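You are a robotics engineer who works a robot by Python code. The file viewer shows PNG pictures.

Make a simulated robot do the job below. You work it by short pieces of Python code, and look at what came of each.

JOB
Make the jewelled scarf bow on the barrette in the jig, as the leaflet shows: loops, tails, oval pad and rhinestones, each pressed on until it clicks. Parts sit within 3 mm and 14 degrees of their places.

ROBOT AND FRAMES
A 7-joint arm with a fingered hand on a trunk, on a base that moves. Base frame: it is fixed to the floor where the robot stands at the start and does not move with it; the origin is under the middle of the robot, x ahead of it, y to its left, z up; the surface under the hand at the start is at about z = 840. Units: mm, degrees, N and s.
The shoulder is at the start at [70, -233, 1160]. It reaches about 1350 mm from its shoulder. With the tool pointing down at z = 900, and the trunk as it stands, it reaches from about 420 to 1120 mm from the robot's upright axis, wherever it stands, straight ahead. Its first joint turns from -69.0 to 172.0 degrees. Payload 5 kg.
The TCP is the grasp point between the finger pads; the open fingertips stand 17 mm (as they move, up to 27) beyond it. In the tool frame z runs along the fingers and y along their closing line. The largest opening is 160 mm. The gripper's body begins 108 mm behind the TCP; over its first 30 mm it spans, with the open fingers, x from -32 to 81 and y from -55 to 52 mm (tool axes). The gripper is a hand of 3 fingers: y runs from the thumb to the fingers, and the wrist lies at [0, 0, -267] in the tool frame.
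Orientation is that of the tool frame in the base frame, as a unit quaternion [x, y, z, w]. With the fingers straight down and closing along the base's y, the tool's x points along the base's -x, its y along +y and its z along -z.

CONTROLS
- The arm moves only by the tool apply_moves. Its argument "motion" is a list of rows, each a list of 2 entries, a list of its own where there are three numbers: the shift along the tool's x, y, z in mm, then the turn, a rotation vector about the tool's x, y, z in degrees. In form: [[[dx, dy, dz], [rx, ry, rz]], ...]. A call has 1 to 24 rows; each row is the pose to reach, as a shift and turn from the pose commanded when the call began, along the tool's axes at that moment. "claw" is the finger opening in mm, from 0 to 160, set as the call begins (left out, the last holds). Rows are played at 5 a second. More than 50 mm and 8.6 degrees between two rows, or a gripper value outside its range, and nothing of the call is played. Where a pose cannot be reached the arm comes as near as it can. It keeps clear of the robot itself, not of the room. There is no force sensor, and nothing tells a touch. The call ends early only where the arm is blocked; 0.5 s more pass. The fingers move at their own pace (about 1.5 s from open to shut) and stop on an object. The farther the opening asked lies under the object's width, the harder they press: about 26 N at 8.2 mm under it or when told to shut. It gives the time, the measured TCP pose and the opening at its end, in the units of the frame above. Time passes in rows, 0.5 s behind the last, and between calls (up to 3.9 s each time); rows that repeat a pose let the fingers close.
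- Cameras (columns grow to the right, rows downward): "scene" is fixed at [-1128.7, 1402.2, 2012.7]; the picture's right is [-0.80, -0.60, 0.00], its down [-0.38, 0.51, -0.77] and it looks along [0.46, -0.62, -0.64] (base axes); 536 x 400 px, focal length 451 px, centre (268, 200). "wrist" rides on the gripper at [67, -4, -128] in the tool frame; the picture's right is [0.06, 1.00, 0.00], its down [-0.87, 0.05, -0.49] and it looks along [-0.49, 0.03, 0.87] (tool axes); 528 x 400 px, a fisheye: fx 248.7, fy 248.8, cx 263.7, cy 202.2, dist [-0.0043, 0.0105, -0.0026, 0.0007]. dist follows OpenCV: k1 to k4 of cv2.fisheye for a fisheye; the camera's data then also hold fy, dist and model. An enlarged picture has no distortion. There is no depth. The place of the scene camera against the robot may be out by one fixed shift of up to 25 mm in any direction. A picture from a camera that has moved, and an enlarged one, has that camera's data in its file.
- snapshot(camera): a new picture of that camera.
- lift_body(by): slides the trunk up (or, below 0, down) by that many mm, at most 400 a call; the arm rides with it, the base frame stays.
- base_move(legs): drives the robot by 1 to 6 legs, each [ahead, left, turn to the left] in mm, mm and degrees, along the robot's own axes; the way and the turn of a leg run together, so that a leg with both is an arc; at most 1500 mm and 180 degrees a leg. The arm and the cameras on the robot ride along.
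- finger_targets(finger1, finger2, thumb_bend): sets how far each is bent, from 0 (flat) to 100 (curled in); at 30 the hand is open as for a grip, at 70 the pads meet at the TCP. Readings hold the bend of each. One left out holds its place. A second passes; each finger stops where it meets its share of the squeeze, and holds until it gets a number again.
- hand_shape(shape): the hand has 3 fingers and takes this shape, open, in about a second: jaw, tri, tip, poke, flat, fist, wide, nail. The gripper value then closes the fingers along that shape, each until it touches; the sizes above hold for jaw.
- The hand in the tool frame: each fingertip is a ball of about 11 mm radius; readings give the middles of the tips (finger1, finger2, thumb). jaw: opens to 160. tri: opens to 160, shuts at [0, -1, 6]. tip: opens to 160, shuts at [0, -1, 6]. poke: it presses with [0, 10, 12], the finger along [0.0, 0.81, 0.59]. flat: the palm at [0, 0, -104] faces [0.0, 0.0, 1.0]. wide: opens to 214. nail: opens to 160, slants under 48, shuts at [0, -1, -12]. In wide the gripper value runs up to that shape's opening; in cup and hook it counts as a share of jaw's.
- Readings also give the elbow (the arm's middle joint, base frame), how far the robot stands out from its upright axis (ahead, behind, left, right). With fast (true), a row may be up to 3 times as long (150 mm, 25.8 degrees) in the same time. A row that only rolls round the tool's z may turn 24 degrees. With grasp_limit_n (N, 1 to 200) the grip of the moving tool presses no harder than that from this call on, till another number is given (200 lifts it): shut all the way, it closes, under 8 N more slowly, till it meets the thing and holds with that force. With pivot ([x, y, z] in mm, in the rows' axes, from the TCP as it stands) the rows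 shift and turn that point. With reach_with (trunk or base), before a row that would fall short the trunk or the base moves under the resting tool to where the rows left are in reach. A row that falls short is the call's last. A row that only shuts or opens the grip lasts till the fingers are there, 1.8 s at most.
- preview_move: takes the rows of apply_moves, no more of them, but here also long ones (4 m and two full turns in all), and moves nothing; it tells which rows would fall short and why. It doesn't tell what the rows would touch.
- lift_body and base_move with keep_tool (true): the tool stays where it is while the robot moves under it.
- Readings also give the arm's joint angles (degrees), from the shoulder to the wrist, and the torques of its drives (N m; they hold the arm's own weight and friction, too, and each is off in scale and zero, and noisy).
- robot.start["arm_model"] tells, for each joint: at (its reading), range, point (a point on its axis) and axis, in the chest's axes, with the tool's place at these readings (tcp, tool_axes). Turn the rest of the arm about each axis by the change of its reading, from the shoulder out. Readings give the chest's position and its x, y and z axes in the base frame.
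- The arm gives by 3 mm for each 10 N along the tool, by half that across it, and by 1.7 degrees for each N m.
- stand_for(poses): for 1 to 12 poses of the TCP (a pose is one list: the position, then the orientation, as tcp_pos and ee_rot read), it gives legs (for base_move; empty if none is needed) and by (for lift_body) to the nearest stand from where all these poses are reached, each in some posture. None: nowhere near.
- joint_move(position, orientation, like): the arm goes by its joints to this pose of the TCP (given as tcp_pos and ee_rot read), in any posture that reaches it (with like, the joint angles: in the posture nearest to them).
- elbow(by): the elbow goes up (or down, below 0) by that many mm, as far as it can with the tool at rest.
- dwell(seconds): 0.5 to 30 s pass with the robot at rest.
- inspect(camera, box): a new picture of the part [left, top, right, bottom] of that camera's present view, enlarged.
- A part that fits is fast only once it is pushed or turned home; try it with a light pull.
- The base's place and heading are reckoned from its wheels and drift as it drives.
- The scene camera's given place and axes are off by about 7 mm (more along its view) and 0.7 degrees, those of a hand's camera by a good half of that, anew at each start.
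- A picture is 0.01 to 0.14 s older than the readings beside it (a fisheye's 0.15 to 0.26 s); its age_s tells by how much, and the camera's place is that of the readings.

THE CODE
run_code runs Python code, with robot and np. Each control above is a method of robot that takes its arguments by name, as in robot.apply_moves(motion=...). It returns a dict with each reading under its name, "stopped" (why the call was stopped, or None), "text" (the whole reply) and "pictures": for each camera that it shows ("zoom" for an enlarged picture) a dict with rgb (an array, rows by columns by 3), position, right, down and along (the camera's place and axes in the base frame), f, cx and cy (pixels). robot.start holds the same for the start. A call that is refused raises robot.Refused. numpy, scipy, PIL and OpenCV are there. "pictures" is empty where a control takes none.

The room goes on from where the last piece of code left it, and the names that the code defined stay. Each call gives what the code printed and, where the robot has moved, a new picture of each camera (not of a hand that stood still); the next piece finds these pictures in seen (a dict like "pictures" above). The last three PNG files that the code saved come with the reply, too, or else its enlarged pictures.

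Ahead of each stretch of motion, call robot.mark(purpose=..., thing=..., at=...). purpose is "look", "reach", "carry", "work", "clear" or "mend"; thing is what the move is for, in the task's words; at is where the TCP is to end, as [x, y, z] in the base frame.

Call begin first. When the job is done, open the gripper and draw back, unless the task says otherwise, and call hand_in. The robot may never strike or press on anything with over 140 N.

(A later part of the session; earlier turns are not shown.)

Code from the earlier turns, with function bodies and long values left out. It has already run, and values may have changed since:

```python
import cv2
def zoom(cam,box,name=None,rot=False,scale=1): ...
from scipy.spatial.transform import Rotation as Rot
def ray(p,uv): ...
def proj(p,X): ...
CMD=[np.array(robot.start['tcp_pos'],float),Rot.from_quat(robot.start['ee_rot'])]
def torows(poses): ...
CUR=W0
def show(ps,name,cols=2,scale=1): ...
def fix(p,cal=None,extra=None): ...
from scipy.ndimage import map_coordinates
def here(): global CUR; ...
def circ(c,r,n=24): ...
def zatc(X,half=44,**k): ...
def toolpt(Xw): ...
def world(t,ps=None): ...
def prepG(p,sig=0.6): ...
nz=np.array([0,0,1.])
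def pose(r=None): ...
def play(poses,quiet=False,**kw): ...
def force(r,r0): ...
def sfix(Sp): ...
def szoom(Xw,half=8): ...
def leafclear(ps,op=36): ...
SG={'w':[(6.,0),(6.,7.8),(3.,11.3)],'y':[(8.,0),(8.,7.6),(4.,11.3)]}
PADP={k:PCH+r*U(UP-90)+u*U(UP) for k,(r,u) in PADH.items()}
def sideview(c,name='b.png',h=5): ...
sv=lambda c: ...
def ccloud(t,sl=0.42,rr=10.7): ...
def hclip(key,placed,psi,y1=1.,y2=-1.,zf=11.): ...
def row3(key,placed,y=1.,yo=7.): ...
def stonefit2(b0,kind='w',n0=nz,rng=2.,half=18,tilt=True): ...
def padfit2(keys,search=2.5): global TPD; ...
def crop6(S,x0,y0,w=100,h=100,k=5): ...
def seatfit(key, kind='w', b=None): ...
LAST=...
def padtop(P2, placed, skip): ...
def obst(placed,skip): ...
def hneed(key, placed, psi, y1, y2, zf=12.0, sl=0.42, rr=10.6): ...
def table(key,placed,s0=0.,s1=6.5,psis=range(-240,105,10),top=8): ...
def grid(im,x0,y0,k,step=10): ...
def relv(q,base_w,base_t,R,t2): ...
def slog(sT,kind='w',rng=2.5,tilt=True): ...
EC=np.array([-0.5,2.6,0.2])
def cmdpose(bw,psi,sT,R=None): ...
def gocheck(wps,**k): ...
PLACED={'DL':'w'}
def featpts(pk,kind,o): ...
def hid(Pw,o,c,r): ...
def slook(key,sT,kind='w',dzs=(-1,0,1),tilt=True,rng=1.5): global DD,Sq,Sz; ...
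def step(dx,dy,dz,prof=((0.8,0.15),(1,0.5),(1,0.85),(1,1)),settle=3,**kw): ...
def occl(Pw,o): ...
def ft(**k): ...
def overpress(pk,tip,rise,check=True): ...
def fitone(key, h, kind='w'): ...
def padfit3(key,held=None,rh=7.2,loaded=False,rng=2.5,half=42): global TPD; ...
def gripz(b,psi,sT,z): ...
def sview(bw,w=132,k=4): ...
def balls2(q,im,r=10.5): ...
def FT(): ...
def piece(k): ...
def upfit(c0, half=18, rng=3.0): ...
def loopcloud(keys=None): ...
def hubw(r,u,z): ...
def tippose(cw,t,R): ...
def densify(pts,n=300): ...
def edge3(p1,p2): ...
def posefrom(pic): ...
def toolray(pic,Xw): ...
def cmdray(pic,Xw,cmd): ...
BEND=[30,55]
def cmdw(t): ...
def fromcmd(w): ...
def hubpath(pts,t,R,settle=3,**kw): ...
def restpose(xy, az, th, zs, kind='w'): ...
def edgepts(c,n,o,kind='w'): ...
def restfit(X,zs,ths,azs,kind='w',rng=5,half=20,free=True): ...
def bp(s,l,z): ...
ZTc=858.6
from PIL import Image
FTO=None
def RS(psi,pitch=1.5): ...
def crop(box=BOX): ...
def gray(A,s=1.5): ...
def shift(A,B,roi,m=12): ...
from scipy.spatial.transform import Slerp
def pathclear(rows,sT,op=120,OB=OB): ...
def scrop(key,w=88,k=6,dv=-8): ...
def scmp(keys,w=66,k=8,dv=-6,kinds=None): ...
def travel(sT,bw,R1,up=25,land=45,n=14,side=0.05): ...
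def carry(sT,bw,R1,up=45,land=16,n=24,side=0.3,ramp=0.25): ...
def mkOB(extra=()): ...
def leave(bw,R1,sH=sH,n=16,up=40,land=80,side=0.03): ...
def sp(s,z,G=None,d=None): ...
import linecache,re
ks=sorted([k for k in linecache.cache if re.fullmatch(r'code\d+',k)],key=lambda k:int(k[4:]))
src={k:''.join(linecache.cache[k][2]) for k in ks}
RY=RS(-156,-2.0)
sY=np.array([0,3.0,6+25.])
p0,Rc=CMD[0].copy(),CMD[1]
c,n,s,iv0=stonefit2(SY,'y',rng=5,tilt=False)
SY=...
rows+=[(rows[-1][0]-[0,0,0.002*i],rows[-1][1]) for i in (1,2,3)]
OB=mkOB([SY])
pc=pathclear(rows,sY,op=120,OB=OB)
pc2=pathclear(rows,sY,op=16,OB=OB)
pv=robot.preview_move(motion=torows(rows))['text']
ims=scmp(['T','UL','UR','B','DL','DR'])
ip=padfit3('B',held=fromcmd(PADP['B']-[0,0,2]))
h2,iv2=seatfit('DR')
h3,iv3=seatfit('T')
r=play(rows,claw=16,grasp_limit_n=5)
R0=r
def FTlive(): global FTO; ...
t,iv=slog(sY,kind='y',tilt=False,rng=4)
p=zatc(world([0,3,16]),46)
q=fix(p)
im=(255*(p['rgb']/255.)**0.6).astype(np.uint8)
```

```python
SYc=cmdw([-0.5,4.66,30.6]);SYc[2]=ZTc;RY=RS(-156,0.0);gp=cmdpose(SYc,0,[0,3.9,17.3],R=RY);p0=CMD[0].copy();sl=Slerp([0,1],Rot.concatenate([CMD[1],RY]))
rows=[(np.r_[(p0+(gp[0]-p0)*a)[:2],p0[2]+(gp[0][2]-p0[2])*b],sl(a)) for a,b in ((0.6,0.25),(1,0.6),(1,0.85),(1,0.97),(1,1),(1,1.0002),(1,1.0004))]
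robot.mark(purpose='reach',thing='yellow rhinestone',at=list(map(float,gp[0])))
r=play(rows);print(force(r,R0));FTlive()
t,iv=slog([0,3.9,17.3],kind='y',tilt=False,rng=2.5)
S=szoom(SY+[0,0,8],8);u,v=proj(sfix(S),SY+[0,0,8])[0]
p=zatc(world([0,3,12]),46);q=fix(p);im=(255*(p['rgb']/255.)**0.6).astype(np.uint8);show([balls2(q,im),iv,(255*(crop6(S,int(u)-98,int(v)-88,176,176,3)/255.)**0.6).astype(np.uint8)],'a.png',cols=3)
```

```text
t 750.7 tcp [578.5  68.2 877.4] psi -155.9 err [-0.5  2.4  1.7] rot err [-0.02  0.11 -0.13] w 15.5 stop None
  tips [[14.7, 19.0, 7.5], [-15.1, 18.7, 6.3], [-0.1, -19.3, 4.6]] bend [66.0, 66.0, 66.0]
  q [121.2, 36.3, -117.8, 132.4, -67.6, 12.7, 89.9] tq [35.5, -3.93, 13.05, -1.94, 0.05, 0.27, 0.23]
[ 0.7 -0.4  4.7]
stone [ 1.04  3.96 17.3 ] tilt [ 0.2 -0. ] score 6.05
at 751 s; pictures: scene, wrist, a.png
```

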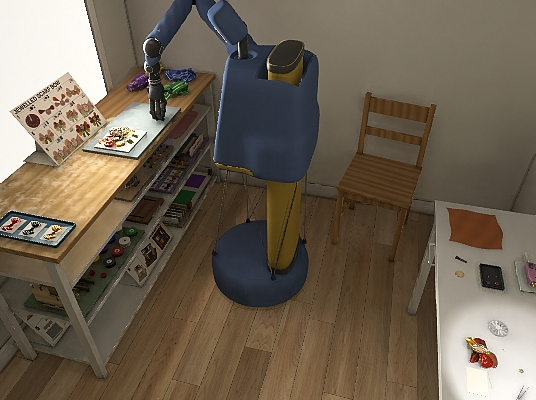

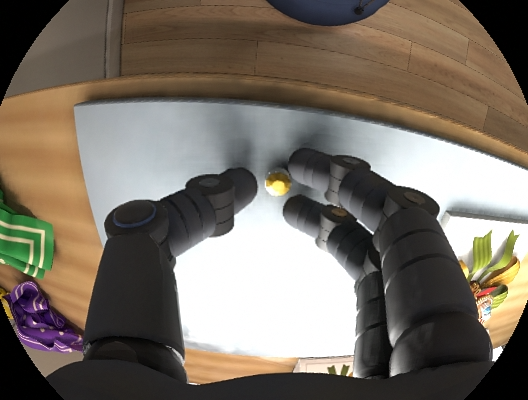

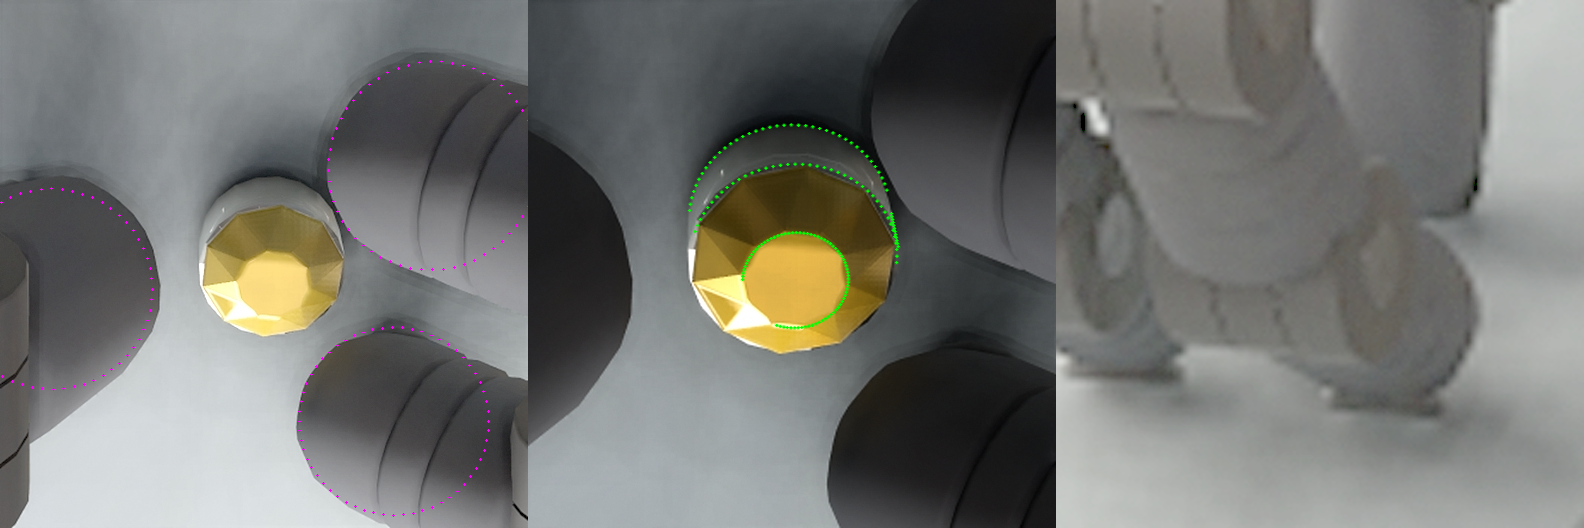

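```python
for k in ks:
    L=[l for l in src[k].splitlines() if re.search(r'hand_shape',l)]
    if L:print(k,' | '.join(l.strip()[:200] for l in L))
print(robot.start['text'][:900])
S=zoom('scene',[148,104,170,126]);im=(255*(S['rgb']/255.)**0.55).astype(np.uint8)
W=zoom('wrist',[150,110,400,300]);w=(255*(W['rgb']/255.)**0.55).astype(np.uint8)
Image.fromarray(im).resize((800,800),Image.LANCZOS).save('a.png');Image.fromarray(w).resize((w.shape[1]*2,w.shape[0]*2),Image.LANCZOS).save('b.png')
Image.fromarray(robot.start['pictures']['wrist']['rgb']).resize((1056,800),Image.LANCZOS).save('c.png')
```

```text
code189 r=robot.hand_shape(shape='tip');LAST=r;report(r);here()
code483 if 'hand_shape' in t or ('finger_targets' in t or 'ft(' in t.replace('lift(','').replace('shift(','')): | ls=[l.strip()[:170] for l in t.split('\n') if 'hand_shape' in l or re.search(r'\bft\(|finger_targets',l)]
code484 print([i for i,k in enumerate(ks) if 'hand_shape' in piece(k)],[i for i,k in enumerate(ks) if "'nail'" in piece(k) or '"nail"' in piece(k)])
code485 print([i for i,k in enumerate(ks) if 'hand_shape' in piece(k)],[i for i,k in enumerate(ks) if "'nail'" in piece(k) or '"nail"' in piece(k)]) | if 'hand_shape' in l or "'nail'" in l:print(i,l[:200])
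code486 if 'hand_shape' in l or 'shape=' in l:print(i,l[:200])
code597 L=[l for l in src[k].splitlines() if re.search(r'ft\(|finger_targets|claw|hand_shape|grasp_limit|lim=|mark\(',l)]
time: 0.0
tcp_pos: [467.6, 354.7, 1134.6]
ee_rot: [0.0, 1.0, 0.0, -0.001]
gripper_width: 159.8
shape: jaw
bend: [30.0, 30.0, 30.0]
fingertips: [[14.6, 90.6, 7.0], [-15.4, 89.5, 6.7], [-0.2, -92.5, 4.7]]
joint angles: [127.9, -12.1, -84.5, 93.5, -83.7, 36.4, 109.5]
joint torques: [35.69, 14.09, 14.42, -10.56, -0.11, -0.11, 0.06]
elbow: [493.7, -80.3, 1494.8]
trunk travel left (down, up): [-550.0, 390.0]
robot x, y, heading: [-0.2, -2.7, -0.2]
stands out: [596.0, 280.0, 459.0, 315.0]
chest position: [3.7, -0.9, 1160.2]
chest axes: [[1.0, 0.0, -0.0037], [0.0, 1.0, 0.0], [0.0037, 0.0, 1.0]]
at 751 s; pictures: a.png, b.png, c.png
```

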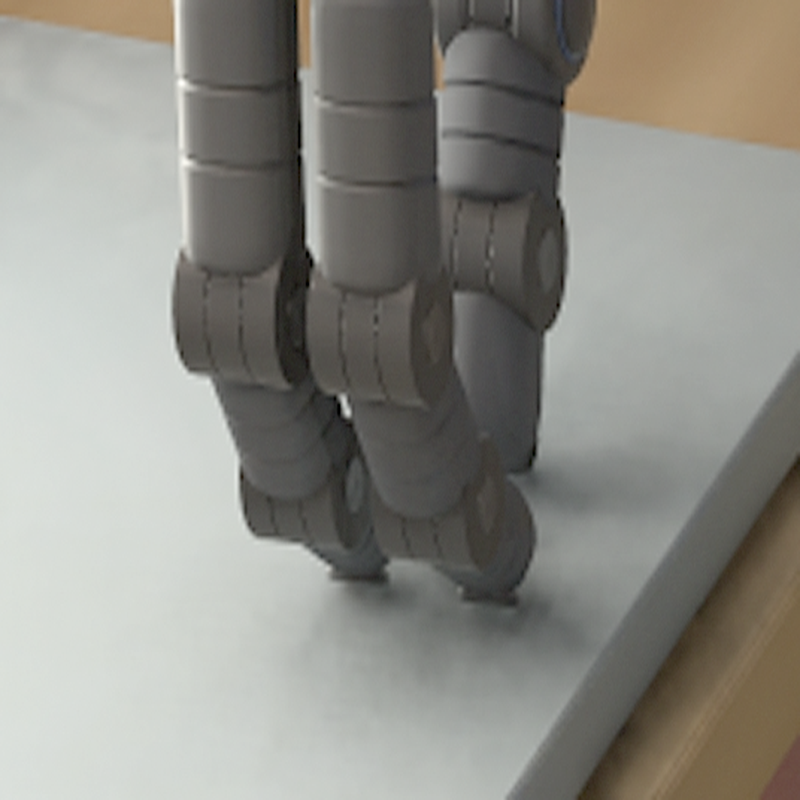

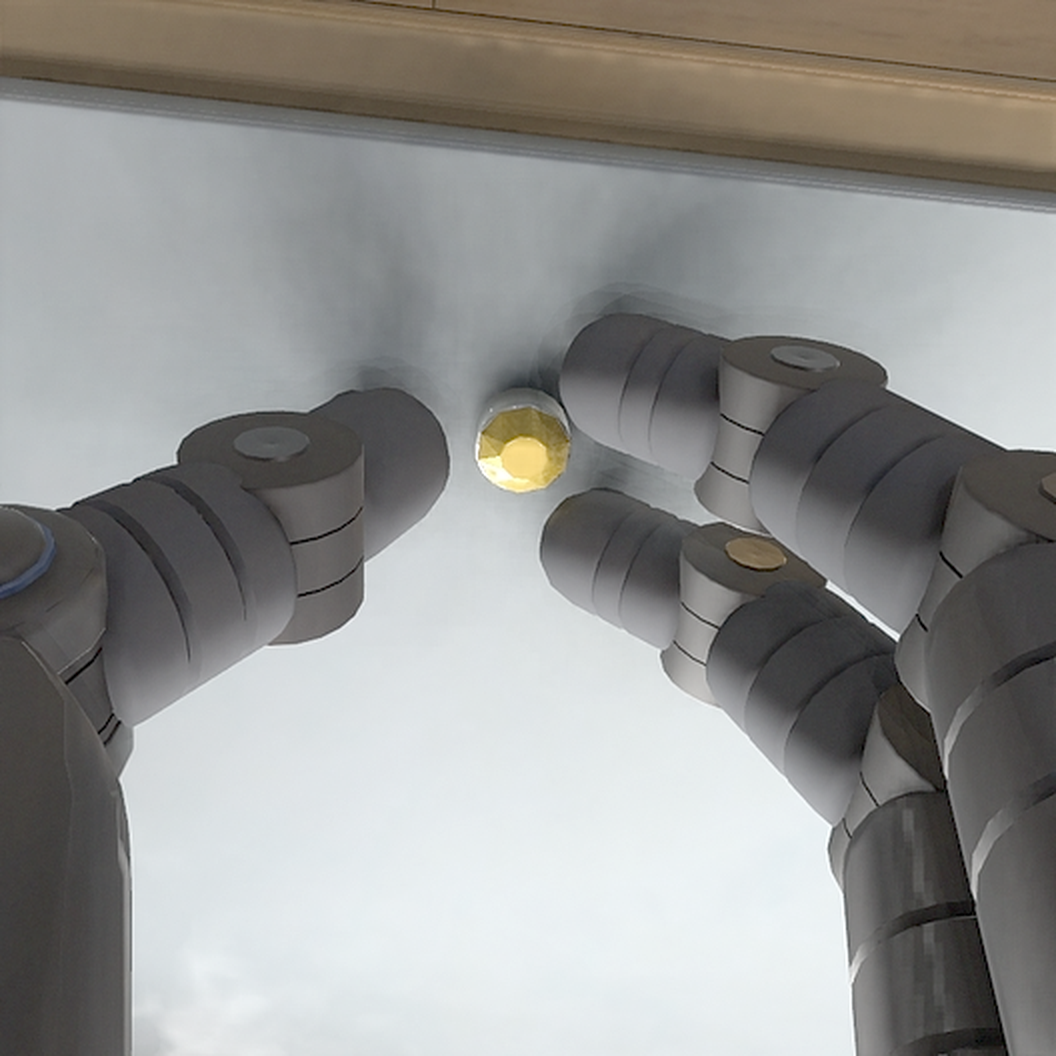

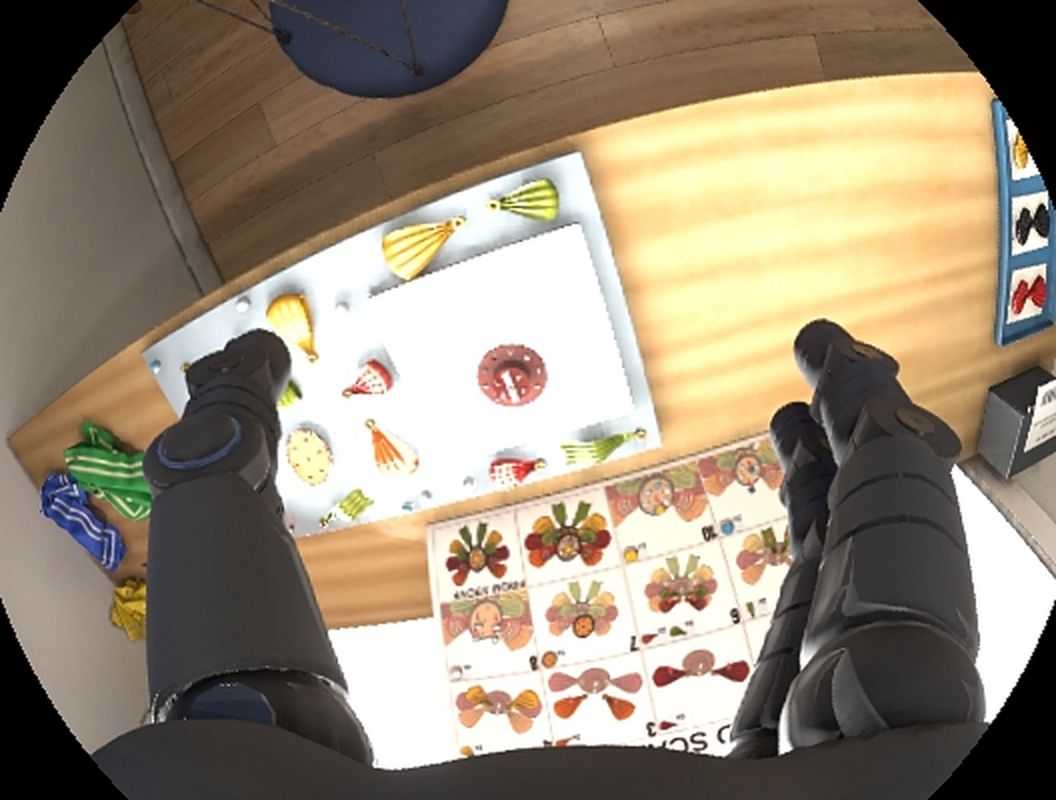

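```python
SYc=cmdw([0.3,4.04,17.3]);SYc[2]=ZTc;RY=RS(-156,-2.5)
fc=SYc+RY.apply([0,8.0,0])*[1,1,0]+[0,0,12.9];gp=cmdpose(fc,0,[0,12.65,6.0],R=RY)
print(gp[0]-CMD[0],'stone in tool',RY.inv().apply(SYc-gp[0]-EC))
sl=Slerp([0,1],Rot.concatenate([CMD[1],RY]));p0=CMD[0].copy()
r=play([(0.3*p0+0.7*gp[0]+[0,0,0.5],sl(0.4)),gp,(gp[0]-[0,0,0.002],RY)],quiet=True);R0=r
robot.mark(purpose='reach',thing='yellow rhinestone: pinch',at=list(map(float,gp[0])))
r=play([(gp[0]-[0,0,0.002*i],RY) for i in range(2,8)],claw=0,grasp_limit_n=5);print(force(r,R0));FTlive()
sYg=RY.inv().apply(SYc-gp[0]-EC);t,iv=slog(sYg,kind='y',tilt=True,rng=2.5)
p=zatc(world([0,3,12]),36);q=fix(p);im=(255*(p['rgb']/255.)**0.6).astype(np.uint8);show([balls2(q,im),iv],'a.png')
```

```text
[ 0.07869521 -0.91433034  1.04793225] stone in tool [ 0.          4.10253111 18.53909909]
t 753.4 tcp [578.6  66.9 877.1] psi -155.9 err [-0.5  2.   0.4] rot err [ 0.25  0.11 -0.12] w 0.0 stop None
  tips [[15.1, 3.5, 4.8], [-15.3, 8.0, 5.7], [-0.5, -12.8, 5.8]] bend [72.0, 71.0, 69.0]
  q [121.4, 38.2, -118.2, 132.8, -65.8, 12.5, 88.8] tq [35.27, -5.02, 13.5, -2.01, 0.15, 0.11, 0.21]
[-0.2 -0.7 -1.3]
code417:21: RuntimeWarning: invalid value encountered in scalar divide
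  return (Wm*np.sqrt(np.minimum(np.linalg.norm(df,axis=0),50)+1)).sum()/Wm.sum()
stone [ 3.31  2.85 18.49] tilt [0.  2.3] score nan
at 753 s; pictures: scene, wrist, a.png
```

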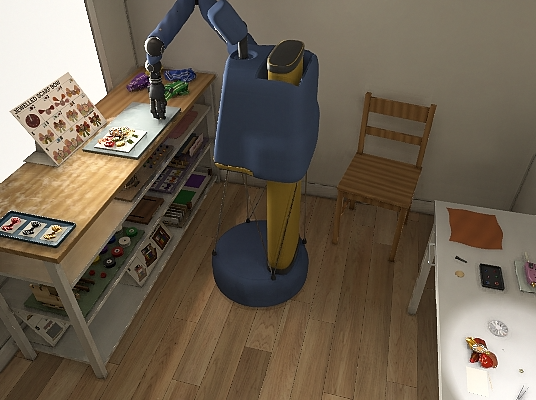

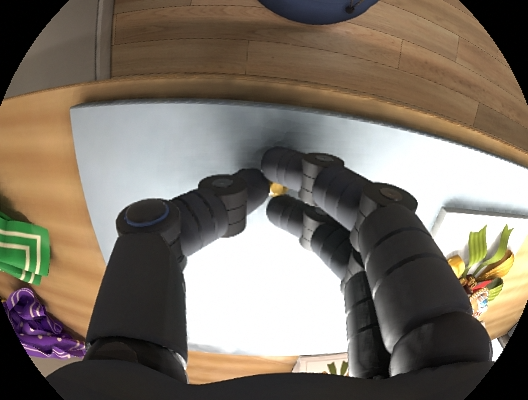

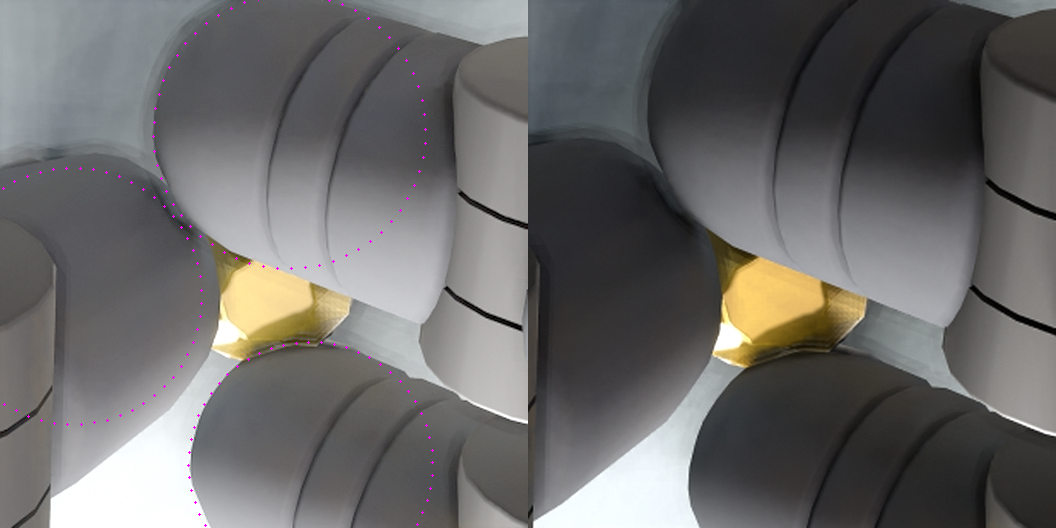

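```python
BOXY=[250,160,310,220]
A=crop(BOXY);p0,Rc=CMD[0].copy(),CMD[1]
robot.mark(purpose='carry',thing='yellow rhinestone: lift',at=list(map(float,p0+[0,0,4])))
r=play([(p0+[0,0,z],Rc) for z in (1.5,3,4,4.001)]);print(force(r,R0));FTlive();B=crop(BOXY)
S=szoom(SY+[0,0,8],8);u,v=proj(sfix(S),SY+[0,0,8])[0]
show([A,B,(255*(crop6(S,int(u)-98,int(v)-88,176,176,3)/255.)**0.6).astype(np.uint8)],'a.png',cols=3)
```

```text
t 754.7 tcp [578.7  67.3 881.4] psi -156.0 err [-0.4  2.4  0.7] rot err [ 0.14  0.08 -0.01] w 0.0 stop None
  tips [[15.0, 5.2, 5.8], [-15.0, 4.3, 6.2], [0.0, -8.9, 3.6]] bend [72.0, 72.0, 71.0]
  q [121.6, 38.2, -118.0, 132.7, -65.9, 13.0, 88.8] tq [38.54, -3.67, 13.7, -3.78, -0.17, 0.05, 0.23]
[-0.8  0.7 -6.7]
at 755 s; pictures: scene, wrist, a.png
```

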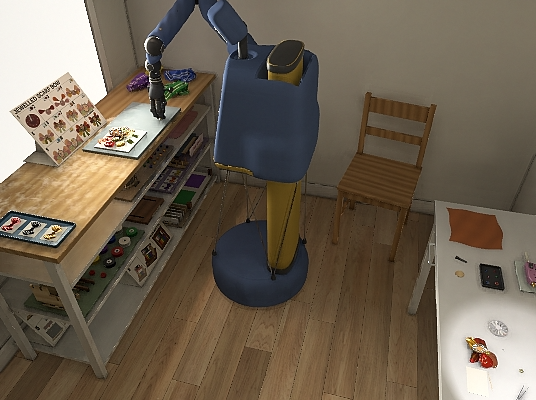

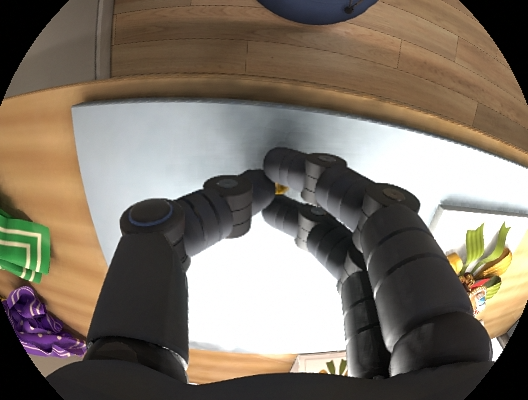

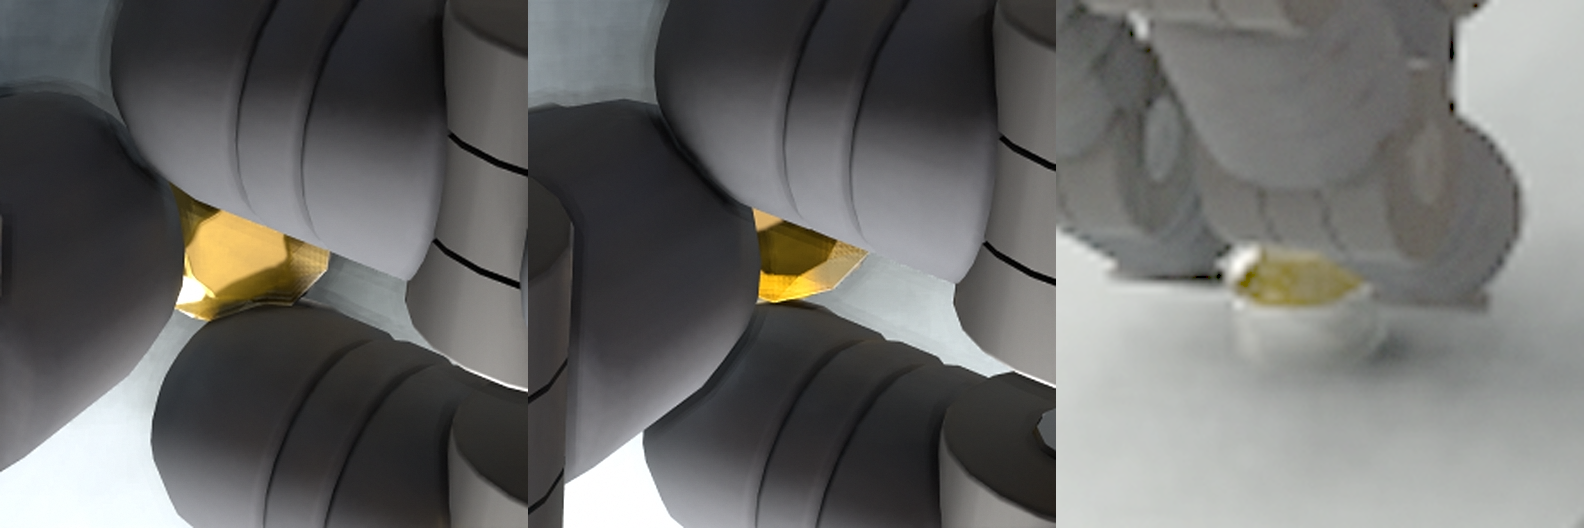

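```python
q=fix(CUR);pT,RT=pose()
for y_,uv in ((91,(434,176)),(71,(417.5,174.5)),(19,(346,162))):
    d=RT.inv().apply(ray(q,uv));o=toolpt(q['position']);k=o+d*(26.5-o[0])/d[0];print(y_,np.round(k,1),'slant %.0f'%np.degrees(np.arctan2(k[1]-y_,6-k[2])),'len %.1f'%np.hypot(k[1]-y_,6-k[2]))
```

```text
91 [ 26.5  86.3 -19.4] slant -11 len 25.8
71 [ 26.5  73.7 -20.4] slant 6 len 26.6
19 [ 26.5  34.5 -13.7] slant 38 len 25.0
at 755 s; pictures: none, as the robot has not moved
```

```python
for sg,nm in ((1,'f1 outward'),(-1,'f1 inward')):
    print(nm)
    for psi in range(-250,95,3):
        h=[hneed('c',PLACED,psi,sg*s,-sg*s,zf=12.2) for s in (8,9.5,11)]
        if max(h)<8.6:print('  ',psi,np.round(h,1),'ball only',round(float(hneed('c',PLACED,psi,sg*8,-sg*8,zf=12.2,sl=0.0)),1))
```

```text
f1 outward
   -223 [8.1 8.1 8. ] ball only 6.2
   -220 [8.  7.9 7.4] ball only 5.5
   -148 [8.5 8.6 8.3] ball only 7.2
   -145 [8.1 8.1 7.7] ball only 7.7
   -142 [8.1 7.8 7.5] ball only 8.1
   -139 [8.3 8.3 8. ] ball only 8.3
   -136 [8.5 8.6 8.5] ball only 8.5
   -43 [8.1 8.1 8. ] ball only 6.2
   -40 [8.  7.9 7.4] ball only 5.5
   32 [8.5 8.6 8.3] ball only 7.2
   35 [8.1 8.1 7.7] ball only 7.7
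   38 [8.1 7.8 7.5] ball only 8.1
   41 [8.3 8.3 8. ] ball only 8.3
   44 [8.5 8.6 8.5] ball only 8.5
f1 inward
   -178 [8.4 8.3 8.1] ball only 8.4
   -175 [8.1 7.9 7.6] ball only 8.1
   -172 [8.  8.1 7.6] ball only 7.8
   -169 [8.2 8.4 8.2] ball only 7.3
   -97 [8.2 7.7 7.2] ball only 5.5
   -94 [8.1 8.1 7.9] ball only 5.9
   2 [8.4 8.3 8.1] ball only 8.4
   5 [8.1 7.9 7.6] ball only 8.1
   8 [8.  8.1 7.6] ball only 7.8
   11 [8.2 8.4 8.2] ball only 7.3
   83 [8.2 7.7 7.2] ball only 5.5
   86 [8.1 8.1 7.9] ball only 5.9
at 755 s; pictures: none, as the robot has not moved
```

```python
YC=85.;RC=RS(-40.5,1.0)
print('leaf at pad',[leafclear(cmdpose(PADP['c'],0,[0,YC,17],R=RC),op) for op in (40,60,80)])
p0,Rc=CMD[0].copy(),CMD[1];up1=[(p0+[0,0,6],Rc),(p0+[0,0,14],Rc)]
hov=cmdpose(SYc,0,[0,YC,6+27.],R=RC);sl=Slerp([0,1],Rot.concatenate([Rc,RC]));N=16
tt=(np.arange(N)+0.5)/N;v=np.sin(np.pi/2*np.clip(np.minimum(tt,1-tt)/0.16,0,1));ss=np.cumsum(v)/v.sum()
rows=[(up1[-1][0]+(hov[0]-up1[-1][0])*s_+[0,0,12*np.sin(np.pi*s_)],sl(s_)) for s_ in ss]+[(hov[0]-[0,0,0.002],RC)]
print(np.degrees(max((a[1].inv()*b[1]).magnitude() for a,b in zip(rows[:-1],rows[1:]))))
pv=robot.preview_move(motion=torows(up1+rows))['text'];print(pv);print(robot.preview_move(motion=torows([hov,cmdpose(PADP['c']+[0,0,20],0,[0,YC,17],R=RC)]))['text'])
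print(pathclear(rows,np.array([0,YC,6.]),op=148,OB=mkOB([SYc]))[:,3:6].min(0))
```

```text
leaf at pad [np.float64(72.7), np.float64(65.2), np.float64(57.8)]
Traceback (most recent call last):
  File "code607", line 6, in <module>
    rows=[(up1[-1][0]+(hov[0]-up1[-1][0])*s_+[0,0,12*np.sin(np.pi*s_)],sl(s_)) for s_ in ss]+[(hov[0]-[0,0,0.002],RC)]
                                                                       ~~^^^^
ValueError: Interpolation times must be within the range [0, 1], both inclusive.
at 755 s; pictures: none, as the robot has not moved
```

```python
ss=np.clip(ss,0,1)
rows=[(up1[-1][0]+(hov[0]-up1[-1][0])*s_+[0,0,12*np.sin(np.pi*s_)],sl(s_)) for s_ in ss]+[(hov[0]-[0,0,0.002],RC)]
mx=np.degrees(max((a[1].inv()*b[1]).magnitude() for a,b in zip(rows[:-1],rows[1:])));print(mx)
pv=robot.preview_move(motion=torows(up1+rows))['text'];print(pv);pv2=robot.preview_move(motion=torows([hov,cmdpose(PADP['c']+[0,0,20],0,[0,YC,17],R=RC)]))['text'];print(pv2)
cl=pathclear(rows,np.array([0,YC,6.]),op=148,OB=mkOB([SYc]))[:,3:6].min(0);print(cl)
if mx<8.55 and 'every row is in reach' in pv and 'every row is in reach' in pv2 and cl.min()>4:
    robot.mark(purpose='mend',thing='yellow rhinestone: let go and take a two-finger clip',at=list(map(float,hov[0])))
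    play(up1,quiet=True)
    r=play(rows,claw=148,grasp_limit_n=200)
    FTO=None;r=ft(finger1=28.9,finger2=37.1,thumb_bend=55);here();R0=r
    t,iv=slog([0,YC,33],kind='y',tilt=False,rng=5)
    p=zatc(world([0,YC,16]),42);q=fix(p);im=(255*(p['rgb']/255.)**0.6).astype(np.uint8);show([balls2(q,im),iv],'a.png')
```

```text
8.139427169243977
every row is in reach
fingertips at the last pose, as now bent (base frame): [[640.0, 123.0, 887.0], [617.0, 142.0, 887.0], [637.0, 143.0, 889.0]]
every row is in reach
fingertips at the last pose, as now bent (base frame): [[664.0, 386.0, 935.0], [641.0, 406.0, 935.0], [662.0, 407.0, 937.0]]
[ 6.3  6.7 58.7]
t 759.3 tcp [631.3 137.1 893.1] psi -40.5 err [-0.6  3.6  0.2] rot err [-0.03 -0.36 -0.  ] w 147.5 stop None
  tips [[15.3, 83.7, 6.1], [-15.0, 83.8, 6.9], [-0.3, -86.0, 5.1]] bend [33.0, 33.0, 33.0]
  q [124.4, 29.1, -122.4, 122.5, -61.8, 16.7, -28.8] tq [41.93, -1.14, 13.91, -6.47, -0.27, -0.05, 0.12]
t 760.6 tcp [631.3 137.1 893. ] psi -40.6 err [-0.6  3.6  0.1] rot err [-0.03 -0.36  0.11] w 133.3 stop None
  tips [[14.7, 94.5, 4.8], [-14.9, 76.5, 5.2], [0.6, -53.8, 8.0]] bend [28.0, 37.0, 39.0]
  q [124.4, 29.1, -122.4, 122.5, -61.8, 16.6, -28.7] tq [41.77, -1.89, 15.52, -5.65, -0.32, 0.17, 0.17]
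stone [-0.76 84.55 33.01] tilt [-0.3 -0.9] score 6.32
at 761 s; pictures: scene, wrist, a.png
```

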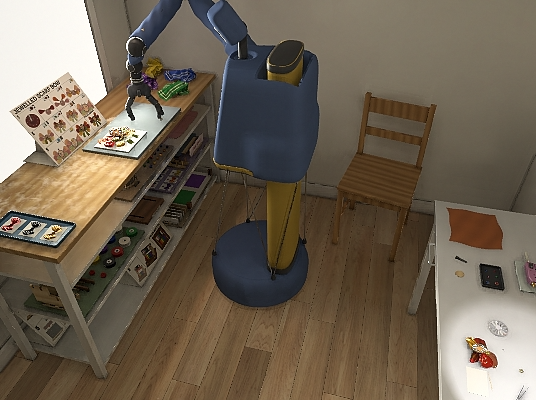

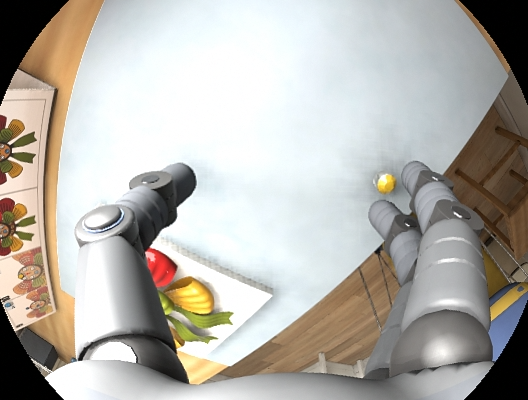

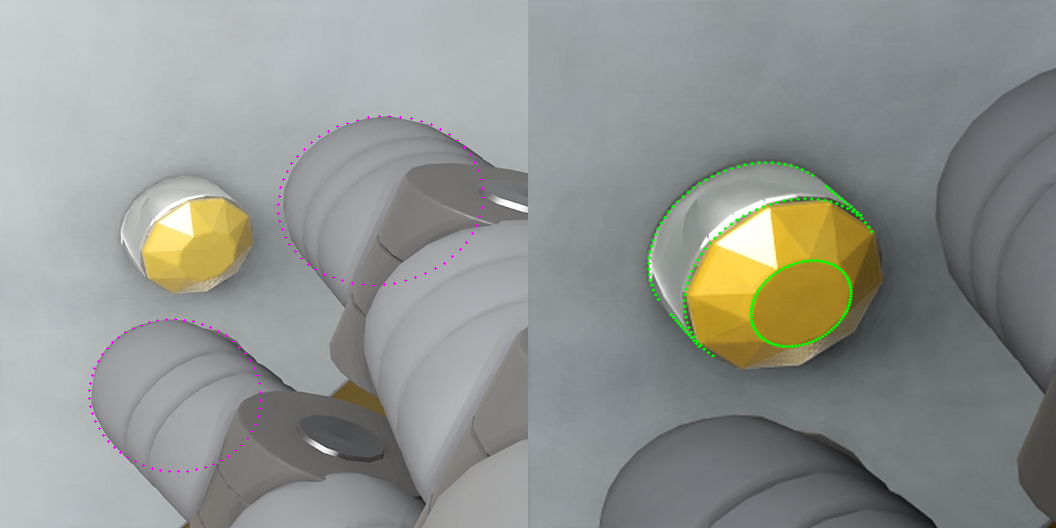

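```python
robot.mark(purpose='reach',thing='yellow rhinestone',at=list(map(float,CMD[0]-[0,0,11.7])))
r=step(-0.75,-1.1,-11.7,prof=((0.7,0.3),(1,0.7),(1,0.93),(1,1)),settle=3);R0=r
def ballfit(t0,rng=1.5):
    # sideways (y) place of a fingertip from its outline on the pad side
    p=zatc(world(t0),26);q=fix(p);G=prepG(p,1.2);best=[]
    for dy in np.arange(-rng,rng+.01,0.1):
        c=world(np.array(t0)+[0,dy,0]);d=c-q['position'];d/=np.linalg.norm(d);Q=Rot.align_vectors([d],[nz])[0];D=Q.apply(circ([0,0,0],1,90));m=(pose()[1].inv().apply(D)[:,1]<-0.45)
        A_=proj(q,c+D[m]*10.65);B_=proj(q,c+D[m]*10.15);best.append((np.mean(np.linalg.norm([map_coordinates(g,[A_[:,1],A_[:,0]],order=1,mode='nearest')-map_coordinates(g,[B_[:,1],B_[:,0]],order=1,mode='nearest') for g in G],axis=0)),t0[1]+dy))
    return round(max(best)[1],1)
print('finger y from picture',[ballfit(t) for t in FT()],BEND)
t,iv=slog([0,85.5,21.3],kind='y',tilt=False,rng=2.5)
p=zatc(world([0,YC,12]),36);q=fix(p);im=(255*(p['rgb']/255.)**0.6).astype(np.uint8);show([balls2(q,im),iv],'a.png')
```

```text
t 762.1 tcp [632.3 137.2 881.9] psi -40.6 err [0.3 2.3 0.7] rot err [-0.03 -0.36  0.11] w 118.9 stop None
  tips [[15.4, 93.5, 4.8], [-14.9, 76.5, 5.2], [0.0, -38.8, 3.9]] bend [28.0, 37.0, 55.0]
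  q [123.4, 29.0, -122.7, 122.4, -61.5, 15.6, -28.7] tq [41.89, -0.75, 14.39, -4.77, -0.35, 0.21, 0.11]
finger y from picture [np.float64(93.7), np.float64(76.8)] [28.9, 37.1]
stone [ 0.14 84.61 21.31] tilt [-0.2 -1. ] score 6.47
at 762 s; pictures: scene, wrist, a.png
```

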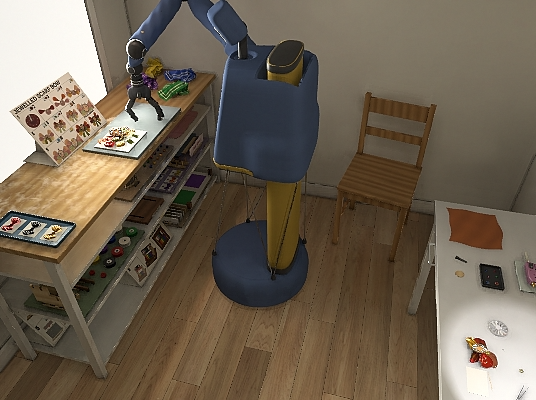

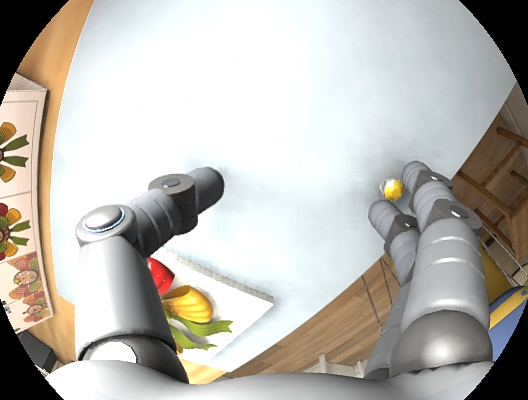

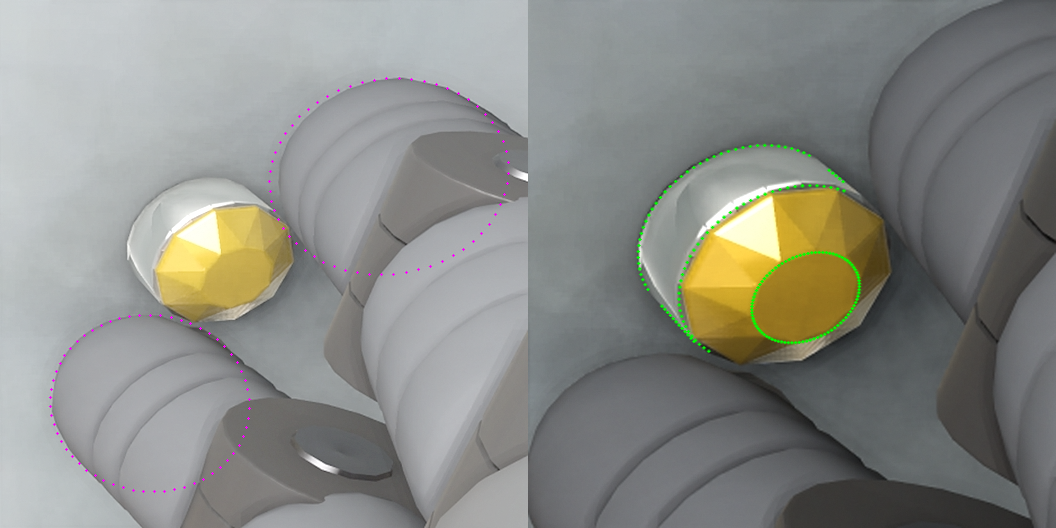

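```python
BOXY=[372,166,416,210];ROY={'stone':(130,200,300,330),'f1':(330,40,500,200),'f2':(20,370,300,500)}
robot.mark(purpose='reach',thing='yellow rhinestone: clip between two fingers',at=list(map(float,CMD[0]-[0,0,6.8])))
r=step(0.05,-0.8,-6.8,prof=((1,0.05),(1,0.3),(1,0.62),(1,0.9),(1,1)),settle=1);print(force(r,R0))
print('finger y from picture',[ballfit(t,2.5) for t in FT()])
t,iv0=slog([0,85.3,17.4],kind='y',tilt=False,rng=2);A0=crop(BOXY);show([iv0,A0],'a.png')
```

```text
t 763.8 tcp [632.  139.4 875.1] psi -40.5 err [-0.6  4.   0.7] rot err [-0.39 -0.35 -0.  ] w 118.3 stop None
  tips [[15.4, 93.5, 4.8], [-14.5, 76.3, 6.3], [0.0, -38.8, 3.9]] bend [28.0, 37.0, 55.0]
  q [122.8, 28.7, -122.8, 122.0, -61.5, 15.5, -28.8] tq [41.25, -1.48, 14.9, -4.19, -0.03, -0.37, 0.19]
[-1.6 -1.   2. ]
finger y from picture [np.float64(93.2), np.float64(76.2)]
stone [ 0.01 86.02 17.39] tilt [-0.3 -0.4] score 6.34
at 764 s; pictures: scene, wrist, a.png
```

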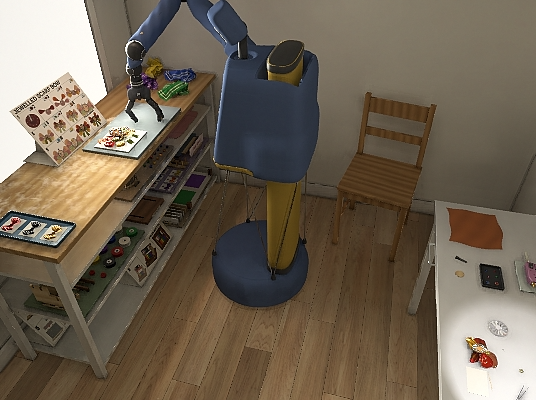

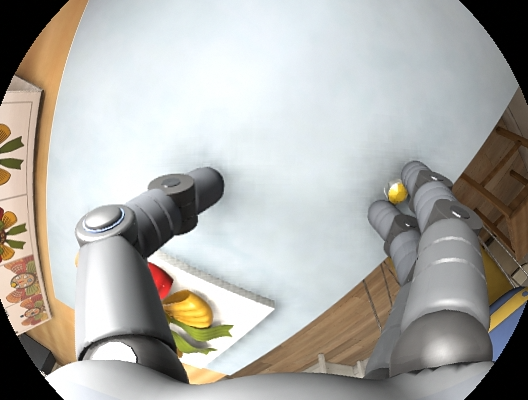

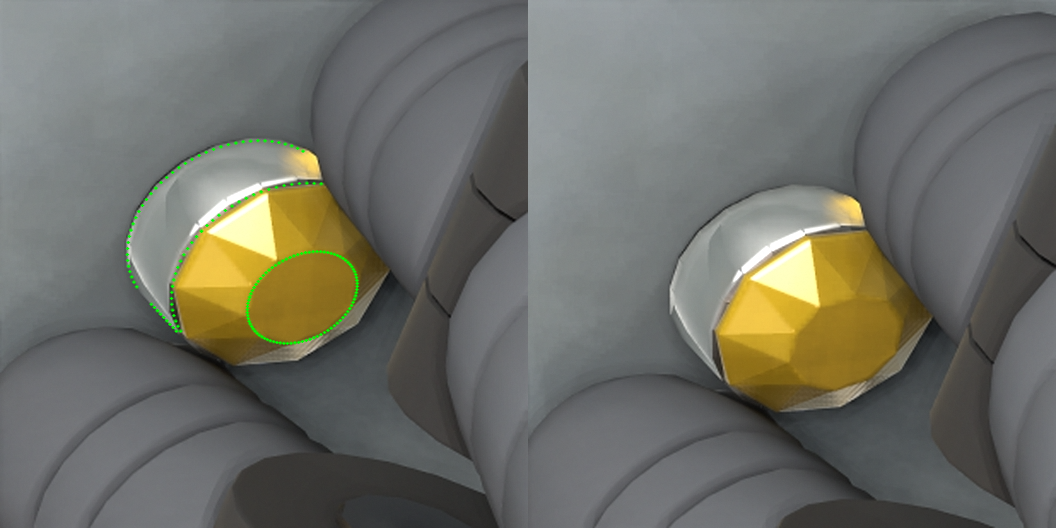

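```python
p0,Rc=CMD[0].copy(),CMD[1]
robot.mark(purpose='carry',thing='yellow rhinestone: lift',at=list(map(float,p0+[0,0,7])))
r=play([(p0+[0,0,z],Rc) for z in (-1,-1.001,0.8,2.8,4.8,6.6,7,7.001)]);print(force(r,R0))
print('finger y from picture',[ballfit(t,2.5) for t in FT()])
t,iv=slog([0,85.3,17.8],kind='y',tilt=True,rng=2.5);A=crop(BOXY);show([iv,A],'a.png')
```

```text
t 766.0 tcp [632.3 138.3 880.2] psi -40.5 err [-0.3  2.9 -1.2] rot err [-0.03 -0.36 -0.  ] w 120.2 stop None
  tips [[14.7, 93.8, 5.6], [-14.7, 77.0, 6.6], [0.3, -40.5, 3.6]] bend [28.0, 37.0, 55.0]
  q [123.2, 28.9, -122.5, 122.3, -61.6, 15.5, -28.8] tq [42.52, -2.04, 14.01, -5.07, -0.12, -0.02, 0.11]
[-0.8 -0.7  0.1]
finger y from picture [np.float64(94.4), np.float64(77.7)]
stone [-0.85 85.23 17.72] tilt [-10.7  -2.1] score 4.51
at 766 s; pictures: scene, wrist, a.png
```

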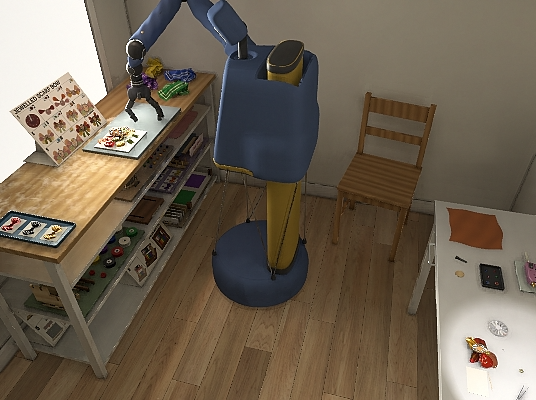

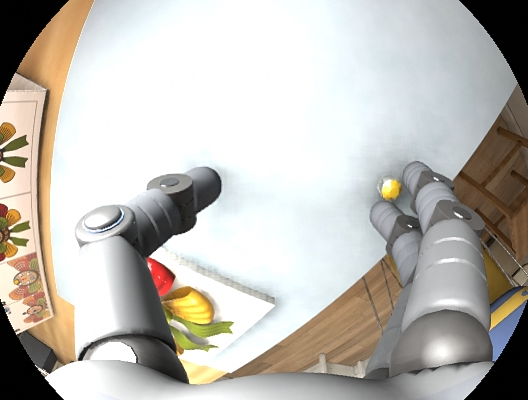

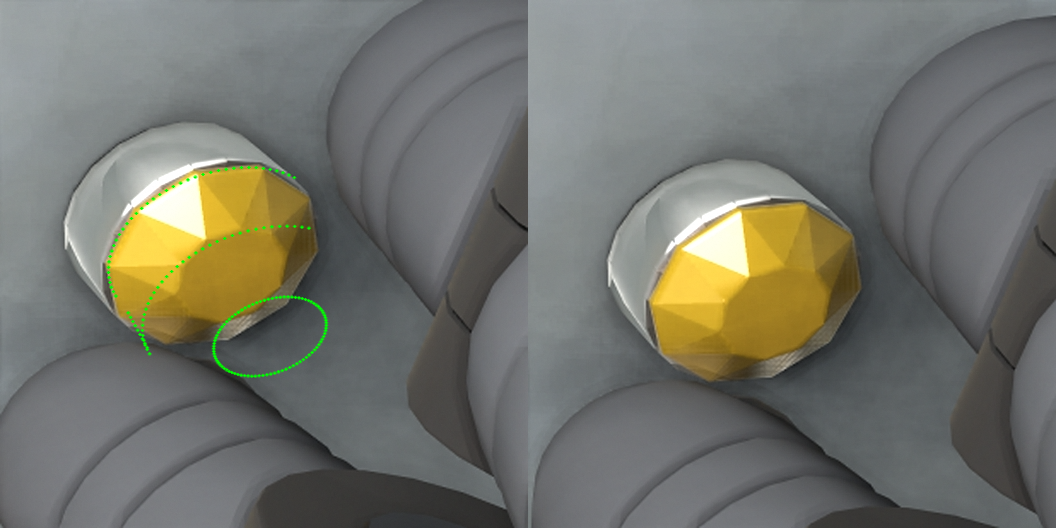

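```python
here();FTO=[np.array([15,94.4,5.9]),np.array([-15,77.7,5.9])]
t,iv=slog([0,83,21.5],kind='y',tilt=False,rng=4)
def sidelook(t,kind='y',dzs=(-1,0,1,2),w=132,k=4,fingers=None):
    c=world(t);o=fix(CUR)['position'];S=szoom(c+[0,0,8],8);q=sfix(S);G=prepG(S,1.0);Sg=SG[kind]
    vv=(q['position']-c)*[1,1,0];vv/=np.linalg.norm(vv);P_,N_,W_=edgepts(c,nz,q['position'],kind)
    def sc(d):
        A_=proj(q,P_+N_*.4)+d;B_=proj(q,P_-N_*.4)+d
        return (W_*np.sqrt(np.minimum(np.linalg.norm([map_coordinates(g,[A_[:,1],A_[:,0]],order=1,mode='nearest')-map_coordinates(g,[B_[:,1],B_[:,0]],order=1,mode='nearest') for g in G],axis=0),50)+1)).sum()
    g=np.arange(-25,25.1,0.5);d=np.array(max((sc(np.array([a,b])),a,b) for a in g for b in g)[1:]);u,v=proj(q,c+[0,0,9])[0]+d;x0,y0=int(u)-w//2,int(v)-w//2;ims=[]
    for dz in dzs:
        im=(255*(crop6(S,x0,y0,w,w,k)/255.)**0.7).astype(np.uint8).copy();sh=(o+(c-o)*(c[2]-dz-o[2])/(c[2]-o[2]))-c;pts=[P_]
        for f in FT():
            b=world(f)-sh;dd=b-q['position'];dd/=np.linalg.norm(dd);pts.append(b+Rot.align_vectors([dd],[nz])[0].apply(circ([0,0,0],10.4,70)))
        for a,b_ in (proj(q,np.vstack(pts))+d-[x0,y0]+0.5)*k:cv2.circle(im,(int(a),int(b_)),1,(0,255,0),-1)
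        cv2.putText(im,'stone z %.1f'%(t[2]+dz),(8,22),0,0.7,(255,0,0),2);ims.append(im)
    return ims
show(sidelook(t)+[iv],'a.png',cols=3)
```

```text
stone [ 0.34 82.78 21.5 ] tilt [-0.2 -1. ] score 6.57
at 766 s; pictures: a.png
```

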